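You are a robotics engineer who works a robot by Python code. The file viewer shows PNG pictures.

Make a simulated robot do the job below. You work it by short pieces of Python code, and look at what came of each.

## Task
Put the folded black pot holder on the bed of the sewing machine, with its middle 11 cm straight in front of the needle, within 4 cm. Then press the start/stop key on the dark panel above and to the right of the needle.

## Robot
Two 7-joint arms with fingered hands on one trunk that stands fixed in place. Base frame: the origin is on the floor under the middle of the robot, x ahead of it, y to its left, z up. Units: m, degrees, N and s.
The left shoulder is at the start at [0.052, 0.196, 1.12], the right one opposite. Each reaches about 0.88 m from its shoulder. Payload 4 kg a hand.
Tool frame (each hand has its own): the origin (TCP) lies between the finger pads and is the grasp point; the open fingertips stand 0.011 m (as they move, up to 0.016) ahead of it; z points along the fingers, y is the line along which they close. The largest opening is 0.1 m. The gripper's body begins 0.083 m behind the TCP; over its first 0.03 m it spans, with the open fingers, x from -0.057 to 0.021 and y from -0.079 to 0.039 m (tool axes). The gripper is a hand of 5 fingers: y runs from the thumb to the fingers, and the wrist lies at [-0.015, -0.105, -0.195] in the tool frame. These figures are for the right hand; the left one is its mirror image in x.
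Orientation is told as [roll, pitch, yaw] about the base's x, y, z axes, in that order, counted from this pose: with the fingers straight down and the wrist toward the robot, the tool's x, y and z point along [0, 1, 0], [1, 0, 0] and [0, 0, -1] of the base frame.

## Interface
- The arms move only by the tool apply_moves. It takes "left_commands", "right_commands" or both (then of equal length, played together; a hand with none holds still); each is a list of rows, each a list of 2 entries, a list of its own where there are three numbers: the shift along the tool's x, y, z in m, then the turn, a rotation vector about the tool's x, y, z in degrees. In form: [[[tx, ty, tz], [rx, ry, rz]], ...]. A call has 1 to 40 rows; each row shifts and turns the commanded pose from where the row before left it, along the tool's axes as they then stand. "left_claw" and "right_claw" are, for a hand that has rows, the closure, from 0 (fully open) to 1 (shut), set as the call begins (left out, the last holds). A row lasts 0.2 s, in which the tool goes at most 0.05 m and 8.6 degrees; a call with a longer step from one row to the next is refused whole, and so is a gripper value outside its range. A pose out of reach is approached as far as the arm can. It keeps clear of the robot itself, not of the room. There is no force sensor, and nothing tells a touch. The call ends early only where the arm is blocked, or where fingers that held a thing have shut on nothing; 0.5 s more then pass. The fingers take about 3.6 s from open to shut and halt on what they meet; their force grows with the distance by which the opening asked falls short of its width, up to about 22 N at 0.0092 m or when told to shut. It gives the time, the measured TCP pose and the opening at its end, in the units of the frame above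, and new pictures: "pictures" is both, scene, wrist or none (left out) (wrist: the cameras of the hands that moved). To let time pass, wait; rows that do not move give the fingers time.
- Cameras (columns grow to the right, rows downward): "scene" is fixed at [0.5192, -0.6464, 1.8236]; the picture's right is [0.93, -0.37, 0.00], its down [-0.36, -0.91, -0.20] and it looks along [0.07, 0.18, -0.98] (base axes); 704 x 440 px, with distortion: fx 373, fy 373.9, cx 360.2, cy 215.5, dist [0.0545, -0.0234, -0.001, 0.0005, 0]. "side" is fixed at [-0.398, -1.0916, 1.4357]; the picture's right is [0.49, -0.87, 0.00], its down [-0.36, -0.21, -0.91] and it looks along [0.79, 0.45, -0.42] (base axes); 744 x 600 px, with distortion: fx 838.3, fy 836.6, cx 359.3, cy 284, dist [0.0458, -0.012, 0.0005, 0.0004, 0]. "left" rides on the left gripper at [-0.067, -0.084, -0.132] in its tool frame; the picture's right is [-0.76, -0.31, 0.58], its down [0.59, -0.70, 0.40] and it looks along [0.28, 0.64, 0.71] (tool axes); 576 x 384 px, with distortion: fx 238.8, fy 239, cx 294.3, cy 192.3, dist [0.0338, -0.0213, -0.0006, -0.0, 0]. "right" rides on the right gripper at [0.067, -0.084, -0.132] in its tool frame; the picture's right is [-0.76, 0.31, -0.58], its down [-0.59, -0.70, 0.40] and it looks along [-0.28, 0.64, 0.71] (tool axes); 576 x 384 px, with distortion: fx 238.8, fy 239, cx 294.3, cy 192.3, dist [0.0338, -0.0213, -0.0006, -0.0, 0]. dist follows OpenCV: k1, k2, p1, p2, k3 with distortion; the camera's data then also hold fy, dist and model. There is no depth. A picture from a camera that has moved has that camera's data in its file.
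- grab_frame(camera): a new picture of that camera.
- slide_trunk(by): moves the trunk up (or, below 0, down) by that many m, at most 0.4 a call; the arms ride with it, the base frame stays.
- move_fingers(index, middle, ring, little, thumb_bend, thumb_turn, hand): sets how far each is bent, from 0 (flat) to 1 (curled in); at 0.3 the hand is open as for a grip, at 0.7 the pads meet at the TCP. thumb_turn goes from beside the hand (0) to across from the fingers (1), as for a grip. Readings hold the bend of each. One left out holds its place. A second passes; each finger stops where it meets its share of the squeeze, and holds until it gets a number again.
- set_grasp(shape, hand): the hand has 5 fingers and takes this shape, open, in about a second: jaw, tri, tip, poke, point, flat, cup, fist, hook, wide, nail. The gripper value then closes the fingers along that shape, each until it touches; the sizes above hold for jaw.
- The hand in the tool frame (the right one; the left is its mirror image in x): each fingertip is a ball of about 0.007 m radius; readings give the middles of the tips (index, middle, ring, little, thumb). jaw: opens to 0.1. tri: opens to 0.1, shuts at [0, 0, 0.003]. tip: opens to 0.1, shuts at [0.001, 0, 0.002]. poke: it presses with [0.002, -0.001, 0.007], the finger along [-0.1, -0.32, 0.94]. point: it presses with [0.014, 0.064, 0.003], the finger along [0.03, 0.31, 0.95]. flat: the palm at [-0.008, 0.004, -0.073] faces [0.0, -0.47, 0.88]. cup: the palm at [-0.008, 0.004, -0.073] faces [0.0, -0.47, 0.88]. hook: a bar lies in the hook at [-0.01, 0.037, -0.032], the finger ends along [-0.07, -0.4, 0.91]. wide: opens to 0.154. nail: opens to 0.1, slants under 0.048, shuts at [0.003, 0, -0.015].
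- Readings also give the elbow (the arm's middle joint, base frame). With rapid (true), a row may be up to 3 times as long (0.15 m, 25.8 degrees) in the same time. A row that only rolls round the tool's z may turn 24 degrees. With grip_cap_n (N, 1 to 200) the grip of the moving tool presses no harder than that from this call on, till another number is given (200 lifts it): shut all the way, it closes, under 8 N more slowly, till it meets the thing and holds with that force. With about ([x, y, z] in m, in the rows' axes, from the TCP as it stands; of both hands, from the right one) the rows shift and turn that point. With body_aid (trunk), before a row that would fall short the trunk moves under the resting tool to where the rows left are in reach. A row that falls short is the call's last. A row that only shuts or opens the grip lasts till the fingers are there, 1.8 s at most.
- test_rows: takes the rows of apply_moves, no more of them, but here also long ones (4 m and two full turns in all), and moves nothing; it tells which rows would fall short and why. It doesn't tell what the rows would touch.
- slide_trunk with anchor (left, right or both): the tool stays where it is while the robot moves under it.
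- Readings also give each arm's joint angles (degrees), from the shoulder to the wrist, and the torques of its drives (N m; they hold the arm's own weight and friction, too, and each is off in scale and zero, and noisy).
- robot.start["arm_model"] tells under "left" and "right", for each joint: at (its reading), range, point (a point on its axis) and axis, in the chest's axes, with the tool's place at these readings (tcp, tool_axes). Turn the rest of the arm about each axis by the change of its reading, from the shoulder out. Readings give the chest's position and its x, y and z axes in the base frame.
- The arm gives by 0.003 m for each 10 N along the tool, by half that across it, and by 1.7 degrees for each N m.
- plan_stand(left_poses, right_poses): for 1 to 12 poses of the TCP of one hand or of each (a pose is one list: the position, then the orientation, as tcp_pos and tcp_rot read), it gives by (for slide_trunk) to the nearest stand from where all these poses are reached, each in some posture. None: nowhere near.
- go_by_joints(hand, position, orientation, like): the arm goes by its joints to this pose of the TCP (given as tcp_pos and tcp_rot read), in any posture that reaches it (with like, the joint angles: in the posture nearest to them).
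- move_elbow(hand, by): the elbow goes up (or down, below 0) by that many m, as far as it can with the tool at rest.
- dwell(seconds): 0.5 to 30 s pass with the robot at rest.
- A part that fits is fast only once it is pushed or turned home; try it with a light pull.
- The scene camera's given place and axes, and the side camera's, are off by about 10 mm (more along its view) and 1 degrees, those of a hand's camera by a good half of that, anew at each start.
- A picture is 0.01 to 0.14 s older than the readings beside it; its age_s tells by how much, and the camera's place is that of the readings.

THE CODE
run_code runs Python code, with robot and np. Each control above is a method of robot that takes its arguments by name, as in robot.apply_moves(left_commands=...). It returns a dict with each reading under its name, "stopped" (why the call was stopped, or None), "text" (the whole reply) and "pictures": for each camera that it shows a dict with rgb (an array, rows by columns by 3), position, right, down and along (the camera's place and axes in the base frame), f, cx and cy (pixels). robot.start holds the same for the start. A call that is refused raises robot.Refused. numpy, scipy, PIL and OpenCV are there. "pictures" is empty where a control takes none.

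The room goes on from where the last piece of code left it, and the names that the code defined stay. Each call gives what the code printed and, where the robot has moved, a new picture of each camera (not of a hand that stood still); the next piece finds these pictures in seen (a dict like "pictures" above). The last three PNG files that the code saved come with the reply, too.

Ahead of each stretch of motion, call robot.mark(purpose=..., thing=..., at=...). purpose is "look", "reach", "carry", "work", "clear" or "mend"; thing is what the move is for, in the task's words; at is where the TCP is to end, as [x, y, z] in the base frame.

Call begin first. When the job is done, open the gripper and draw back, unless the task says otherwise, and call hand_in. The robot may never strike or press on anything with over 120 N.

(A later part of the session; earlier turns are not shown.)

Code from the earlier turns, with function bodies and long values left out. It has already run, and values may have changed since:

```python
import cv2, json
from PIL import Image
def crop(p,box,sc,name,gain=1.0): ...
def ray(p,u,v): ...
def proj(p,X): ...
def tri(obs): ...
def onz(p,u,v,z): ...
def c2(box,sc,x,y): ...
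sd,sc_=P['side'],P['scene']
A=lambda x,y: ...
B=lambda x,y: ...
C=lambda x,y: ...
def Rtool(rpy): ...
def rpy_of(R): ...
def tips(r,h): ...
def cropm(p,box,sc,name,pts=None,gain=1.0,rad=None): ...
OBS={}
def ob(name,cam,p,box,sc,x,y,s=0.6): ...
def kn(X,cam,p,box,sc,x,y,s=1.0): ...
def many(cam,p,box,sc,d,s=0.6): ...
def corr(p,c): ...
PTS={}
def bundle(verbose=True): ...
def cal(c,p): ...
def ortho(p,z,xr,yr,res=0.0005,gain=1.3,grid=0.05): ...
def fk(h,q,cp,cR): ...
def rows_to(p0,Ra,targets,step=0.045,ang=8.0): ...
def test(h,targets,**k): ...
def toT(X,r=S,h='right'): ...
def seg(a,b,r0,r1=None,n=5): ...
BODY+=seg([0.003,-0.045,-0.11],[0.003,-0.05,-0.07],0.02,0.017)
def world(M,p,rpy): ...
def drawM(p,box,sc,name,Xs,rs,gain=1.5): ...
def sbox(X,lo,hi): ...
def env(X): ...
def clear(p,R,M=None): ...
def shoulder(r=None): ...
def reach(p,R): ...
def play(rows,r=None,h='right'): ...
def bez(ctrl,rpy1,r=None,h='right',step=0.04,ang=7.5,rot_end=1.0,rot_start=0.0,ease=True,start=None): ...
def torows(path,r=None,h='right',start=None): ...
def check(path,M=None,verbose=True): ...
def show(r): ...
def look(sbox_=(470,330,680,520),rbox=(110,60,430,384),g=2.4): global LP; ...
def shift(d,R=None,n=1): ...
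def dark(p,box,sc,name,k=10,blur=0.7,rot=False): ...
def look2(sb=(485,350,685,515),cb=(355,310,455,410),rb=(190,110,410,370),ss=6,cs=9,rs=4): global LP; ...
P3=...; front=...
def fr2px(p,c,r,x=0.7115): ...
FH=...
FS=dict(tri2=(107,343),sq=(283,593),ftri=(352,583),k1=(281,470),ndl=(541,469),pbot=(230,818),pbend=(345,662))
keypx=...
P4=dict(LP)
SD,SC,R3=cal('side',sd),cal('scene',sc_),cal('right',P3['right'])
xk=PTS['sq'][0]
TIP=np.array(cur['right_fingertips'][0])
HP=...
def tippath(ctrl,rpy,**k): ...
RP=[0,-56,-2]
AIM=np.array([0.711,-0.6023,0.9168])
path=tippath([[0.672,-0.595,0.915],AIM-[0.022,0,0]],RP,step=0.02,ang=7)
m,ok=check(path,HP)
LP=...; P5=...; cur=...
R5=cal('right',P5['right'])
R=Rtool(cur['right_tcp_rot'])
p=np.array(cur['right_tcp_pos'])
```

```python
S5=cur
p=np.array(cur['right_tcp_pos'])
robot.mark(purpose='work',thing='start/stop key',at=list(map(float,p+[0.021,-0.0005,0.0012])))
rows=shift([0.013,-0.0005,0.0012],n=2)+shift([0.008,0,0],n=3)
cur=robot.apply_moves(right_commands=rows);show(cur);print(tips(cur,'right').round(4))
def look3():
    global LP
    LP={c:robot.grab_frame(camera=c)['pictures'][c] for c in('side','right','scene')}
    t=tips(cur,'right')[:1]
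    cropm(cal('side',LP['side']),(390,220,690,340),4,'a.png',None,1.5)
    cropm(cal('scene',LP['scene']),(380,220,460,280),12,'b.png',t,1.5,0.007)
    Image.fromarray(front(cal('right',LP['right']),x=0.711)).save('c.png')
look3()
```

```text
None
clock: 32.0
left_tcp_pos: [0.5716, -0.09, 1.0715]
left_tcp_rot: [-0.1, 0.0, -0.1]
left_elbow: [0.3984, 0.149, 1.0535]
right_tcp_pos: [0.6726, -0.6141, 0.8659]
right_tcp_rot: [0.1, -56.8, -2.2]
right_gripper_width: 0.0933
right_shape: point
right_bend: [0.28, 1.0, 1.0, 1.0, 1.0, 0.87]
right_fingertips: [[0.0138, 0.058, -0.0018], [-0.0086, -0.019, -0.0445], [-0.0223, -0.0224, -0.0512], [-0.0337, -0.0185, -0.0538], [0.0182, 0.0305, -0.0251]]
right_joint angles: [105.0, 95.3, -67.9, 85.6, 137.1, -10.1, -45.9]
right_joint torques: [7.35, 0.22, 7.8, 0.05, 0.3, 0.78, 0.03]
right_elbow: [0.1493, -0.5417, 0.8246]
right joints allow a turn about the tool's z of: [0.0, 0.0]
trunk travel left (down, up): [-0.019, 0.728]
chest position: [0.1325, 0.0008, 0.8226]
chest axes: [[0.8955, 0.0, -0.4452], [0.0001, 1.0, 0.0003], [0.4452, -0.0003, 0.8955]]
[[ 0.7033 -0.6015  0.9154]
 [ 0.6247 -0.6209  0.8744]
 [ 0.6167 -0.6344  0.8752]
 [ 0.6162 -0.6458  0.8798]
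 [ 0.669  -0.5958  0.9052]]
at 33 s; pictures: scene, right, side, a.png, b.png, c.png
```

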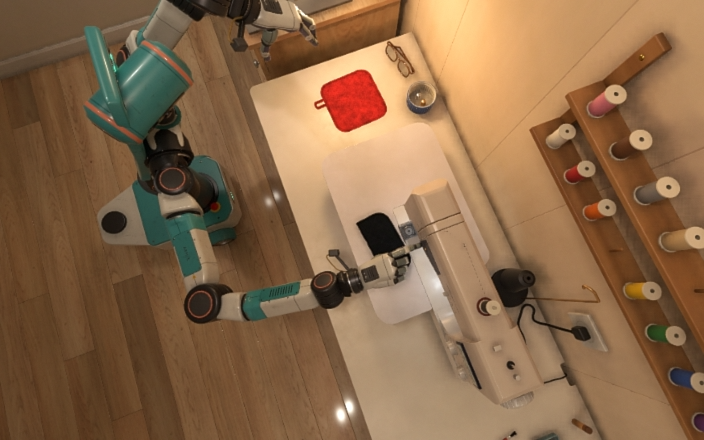

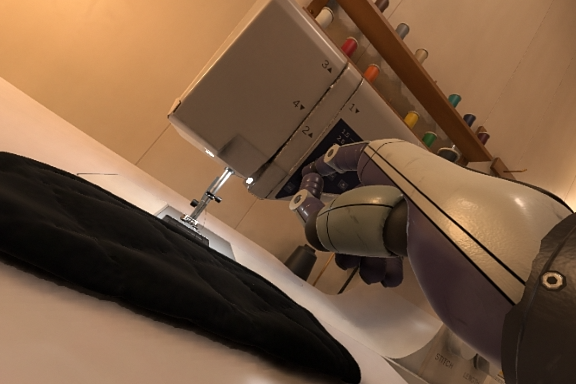

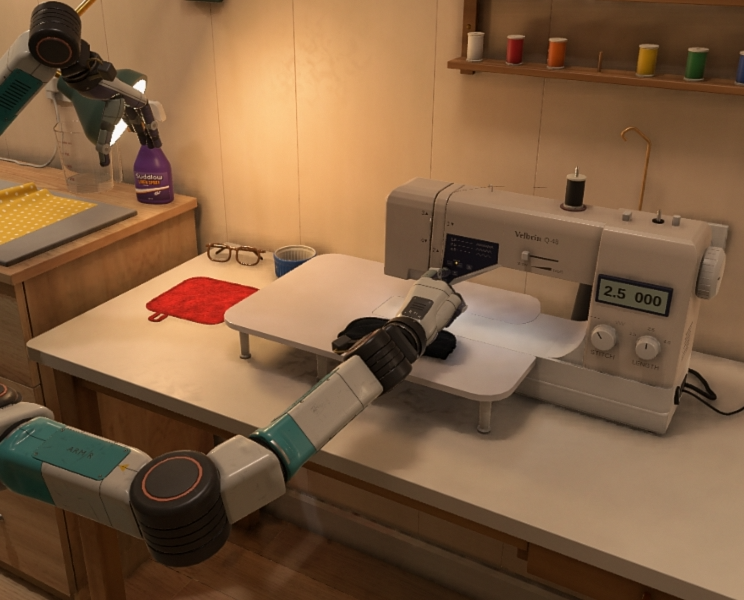

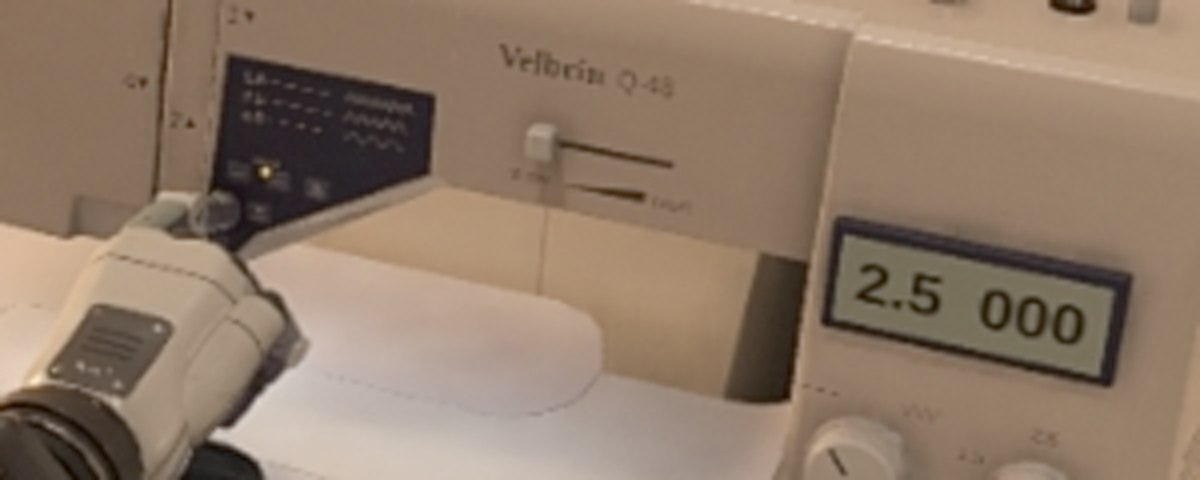

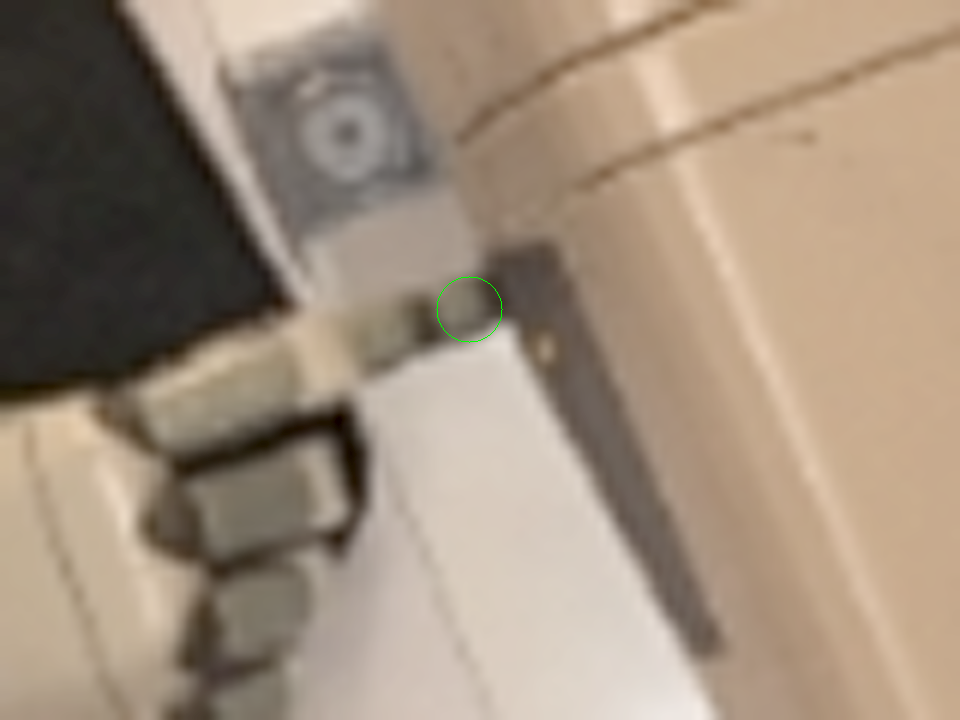

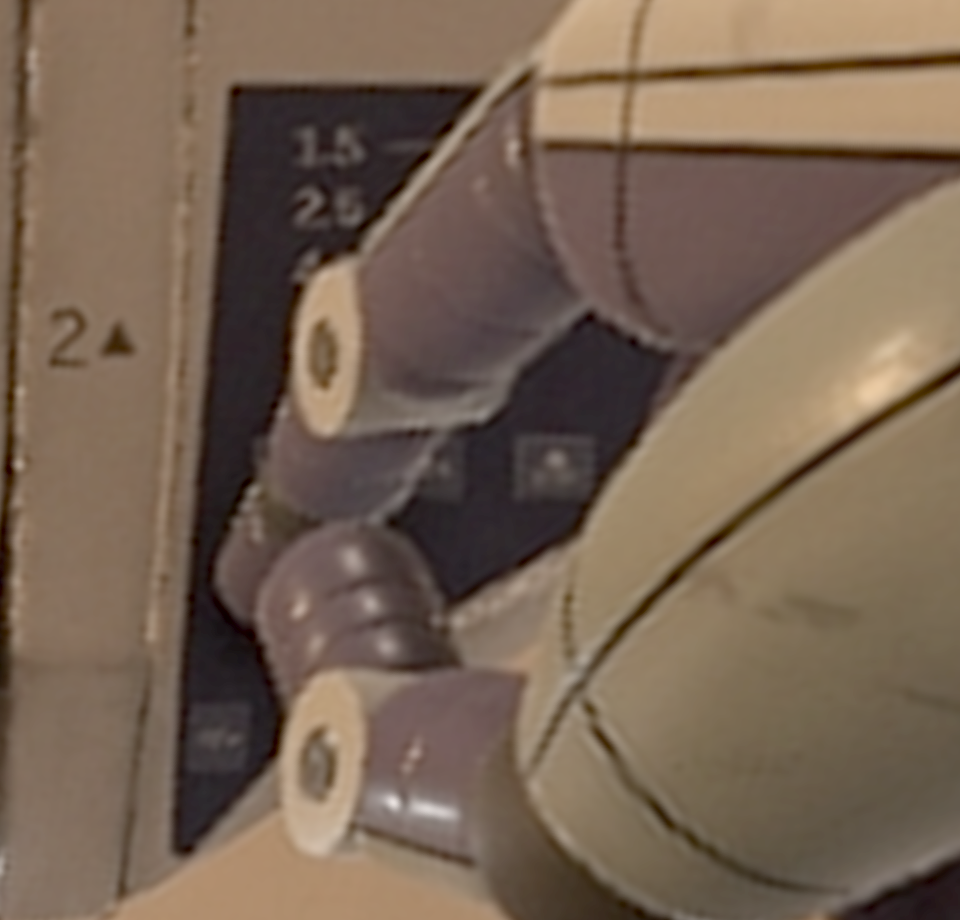

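```python
ims=[front(cal('right',q),x=0.748,yr=(-0.575,-0.52),zr=(0.81,0.90),res=0.00015) for q in (P5['right'],LP['right'],seen['right'])]
Image.fromarray(np.hstack(ims)).save('a.png')
```

```text
at 33 s; pictures: a.png
```

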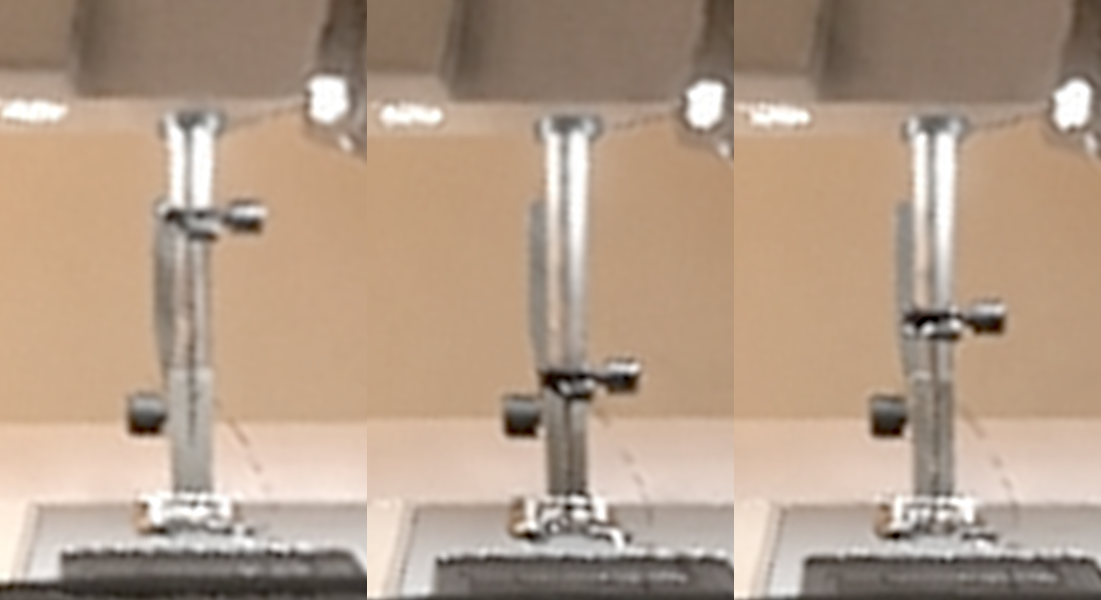

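```python
p=np.array(cur['right_tcp_pos'])
END=[0.51,-0.612,0.945]
path=bez([p+[-0.05,0,0],p+[-0.10,0,0.02],END],[0,-38,-2],step=0.035,rot_start=0.15)
m,ok=check(path,HP)
if ok:
    robot.mark(purpose='clear',thing='start/stop key',at=END)
    cur=robot.apply_moves(right_commands=torows(path));print(cur['stopped'])
    if cur['stopped'] is None:
        cur=robot.set_grasp(shape='jaw',hand='right')
    show(cur)
    fs=[]
    for i in range(4):
        fs.append(robot.grab_frame(camera='side')['pictures']['side']['rgb'][235:335,390:690])
    Image.fromarray(cv2.resize(np.vstack(fs),None,fx=3,fy=3,interpolation=cv2.INTER_CUBIC)).save('a.png')
```

```text
[ 0.654 -0.614  0.867] [  0. -57.  -2.] 0.5163 {'table': 0.094, 'bed': 0.025, 'mach': 0.013}
[ 0.628 -0.614  0.872] [  0. -55.  -2.] 0.5048 {'table': 0.107, 'bed': 0.033, 'mach': 0.037}
[ 0.599 -0.614  0.882] [  0. -51.  -2.] 0.4963 {'table': 0.13, 'bed': 0.057, 'mach': 0.063}
[ 0.57  -0.613  0.898] [  0. -47.  -2.] 0.4925 {'table': 0.152, 'bed': 0.077, 'mach': 0.089}
[ 0.544 -0.613  0.916] [  0. -43.  -2.] 0.4938 {'table': 0.175, 'bed': 0.103, 'mach': 0.111}
[ 0.524 -0.612  0.933] [  0. -40.  -2.] 0.4984 {'table': 0.197, 'bed': 0.127, 'mach': 0.129}
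[ 0.51  -0.612  0.945] [  0. -38.  -2.] 0.5033 {'table': 0.21, 'bed': 0.145, 'mach': 0.141}
every row is in reach
right fingertips at the last pose, as now bent (base frame): [[0.561, -0.6, 0.985], [0.471, -0.62, 0.969], [0.465, -0.634, 0.972], [0.465, -0.645, 0.976], [0.523, -0.595, 0.982]]
None
None
clock: 38.1
left_tcp_pos: [0.5736, -0.0905, 1.0699]
left_tcp_rot: [-0.1, 0.1, -0.1]
left_elbow: [0.3971, 0.1489, 1.0508]
right_tcp_pos: [0.5134, -0.6125, 0.9452]
right_tcp_rot: [-0.5, -37.4, -1.8]
right_gripper_width: 0.0978
right_shape: jaw
right_bend: [0.3, 0.36, 0.34, 0.44, 0.3, 0.99]
right_fingertips: [[0.0062, 0.0553, 0.0009], [-0.0118, 0.0494, 0.0054], [-0.0271, 0.0522, 0.0021], [-0.0426, 0.0424, -0.0152], [0.0015, -0.0508, 0.0051]]
right_joint angles: [84.6, 118.1, -38.1, 91.5, 128.2, -40.2, -21.5]
right_joint torques: [0.9, 8.89, 7.92, -1.89, 0.41, 1.13, 0.03]
right_elbow: [0.0388, -0.5093, 0.9089]
trunk travel left (down, up): [-0.019, 0.728]
chest position: [0.1347, -0.001, 0.8205]
chest axes: [[0.8943, 0.0, -0.4474], [0.0001, 1.0, 0.0002], [0.4474, -0.0003, 0.8943]]
at 40 s; pictures: scene, right, side, a.png
```

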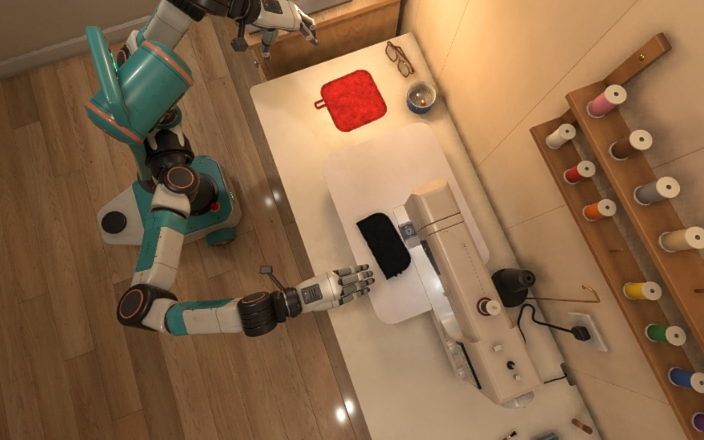

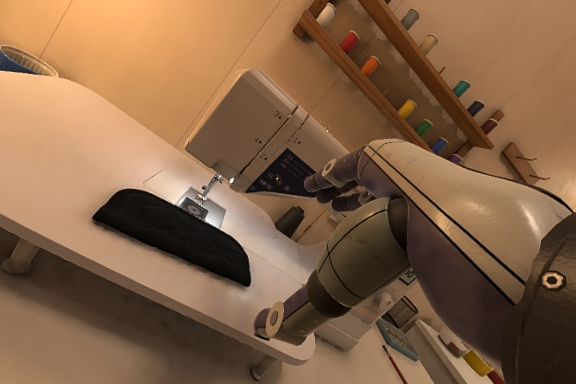

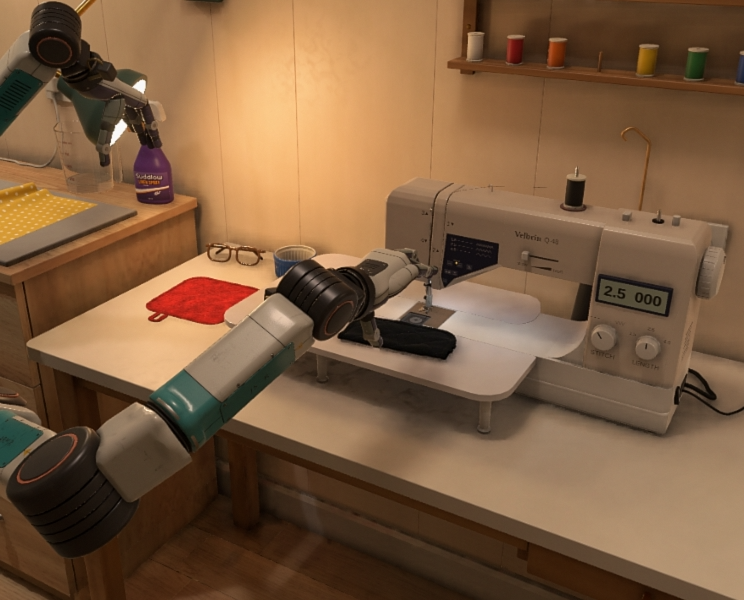

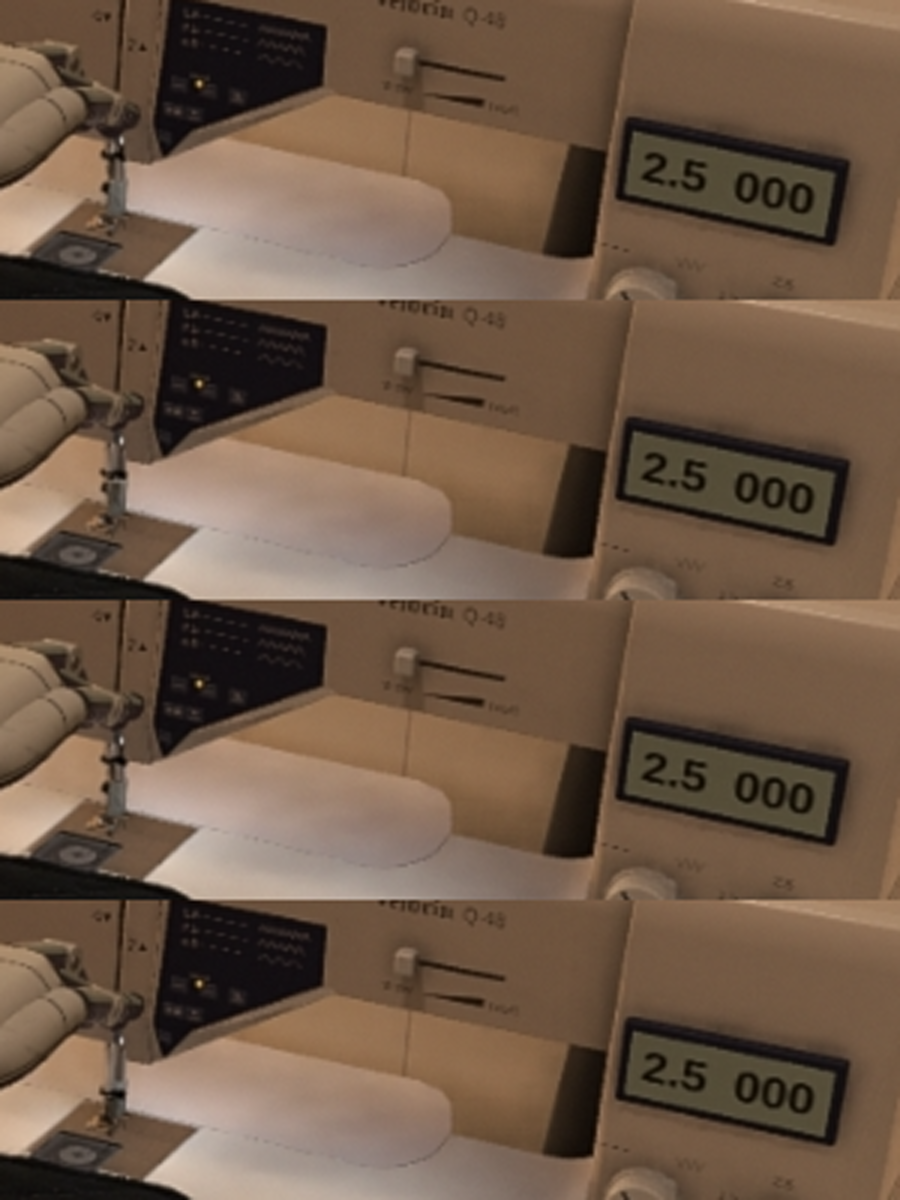

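```python
im=ortho(cal('scene',seen['scene']),0.827,(0.56,0.693),(-0.68,-0.45),gain=1,grid=1)
mask=(im.max(2)<45).astype(np.uint8)
n,lab,st,cen=cv2.connectedComponentsWithStats(mask);i=1+np.argmax(st[1:,4])
c=np.array([0.693-cen[i][1]*0.0005,-0.45-cen[i][0]*0.0005]);print('middle',c,'from needle',c-[0.748,-0.549],'area cm2',st[i,4]*0.0025)
Image.fromarray(ortho(cal('scene',seen['scene']),0.825,(0.5,0.8),(-0.8,-0.35))).save('b.png')
ims=[front(cal('right',robot.grab_frame(camera='right')['pictures']['right']),x=0.748,yr=(-0.575,-0.52),zr=(0.81,0.90),res=0.00025) for k in range(4)]
Image.fromarray(np.hstack(ims)).save('a.png')
```

```text
middle [ 0.63555102 -0.55905921] from needle [-0.11244898 -0.01005921] area cm2 141.4775
at 42 s; pictures: b.png, a.png
```

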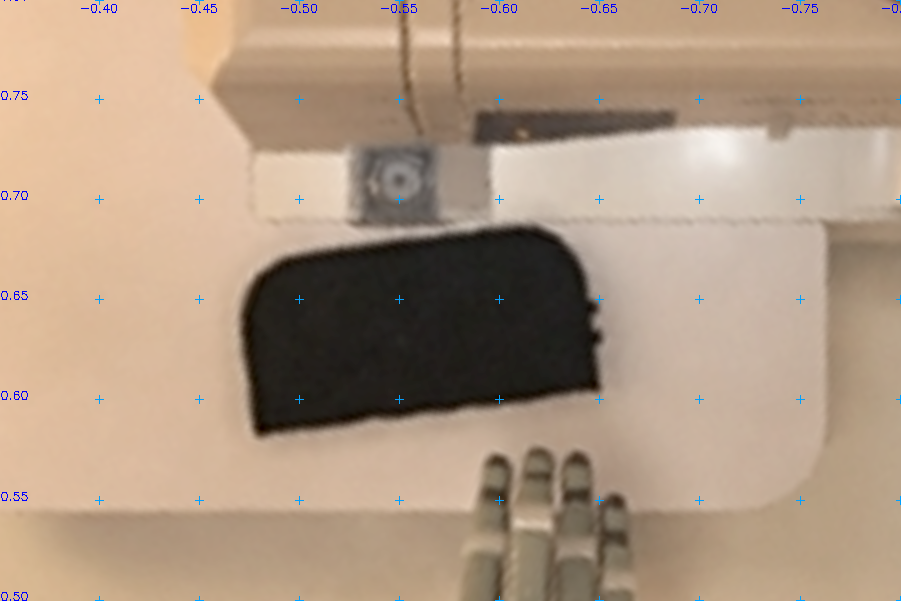

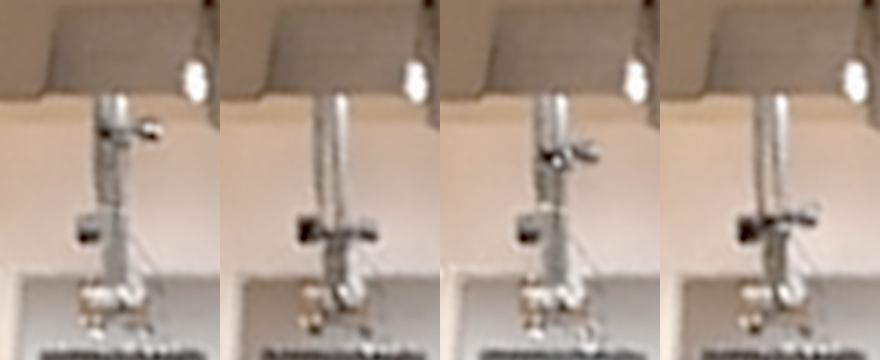

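Request:
hand_in()

```text
Handed in.
```

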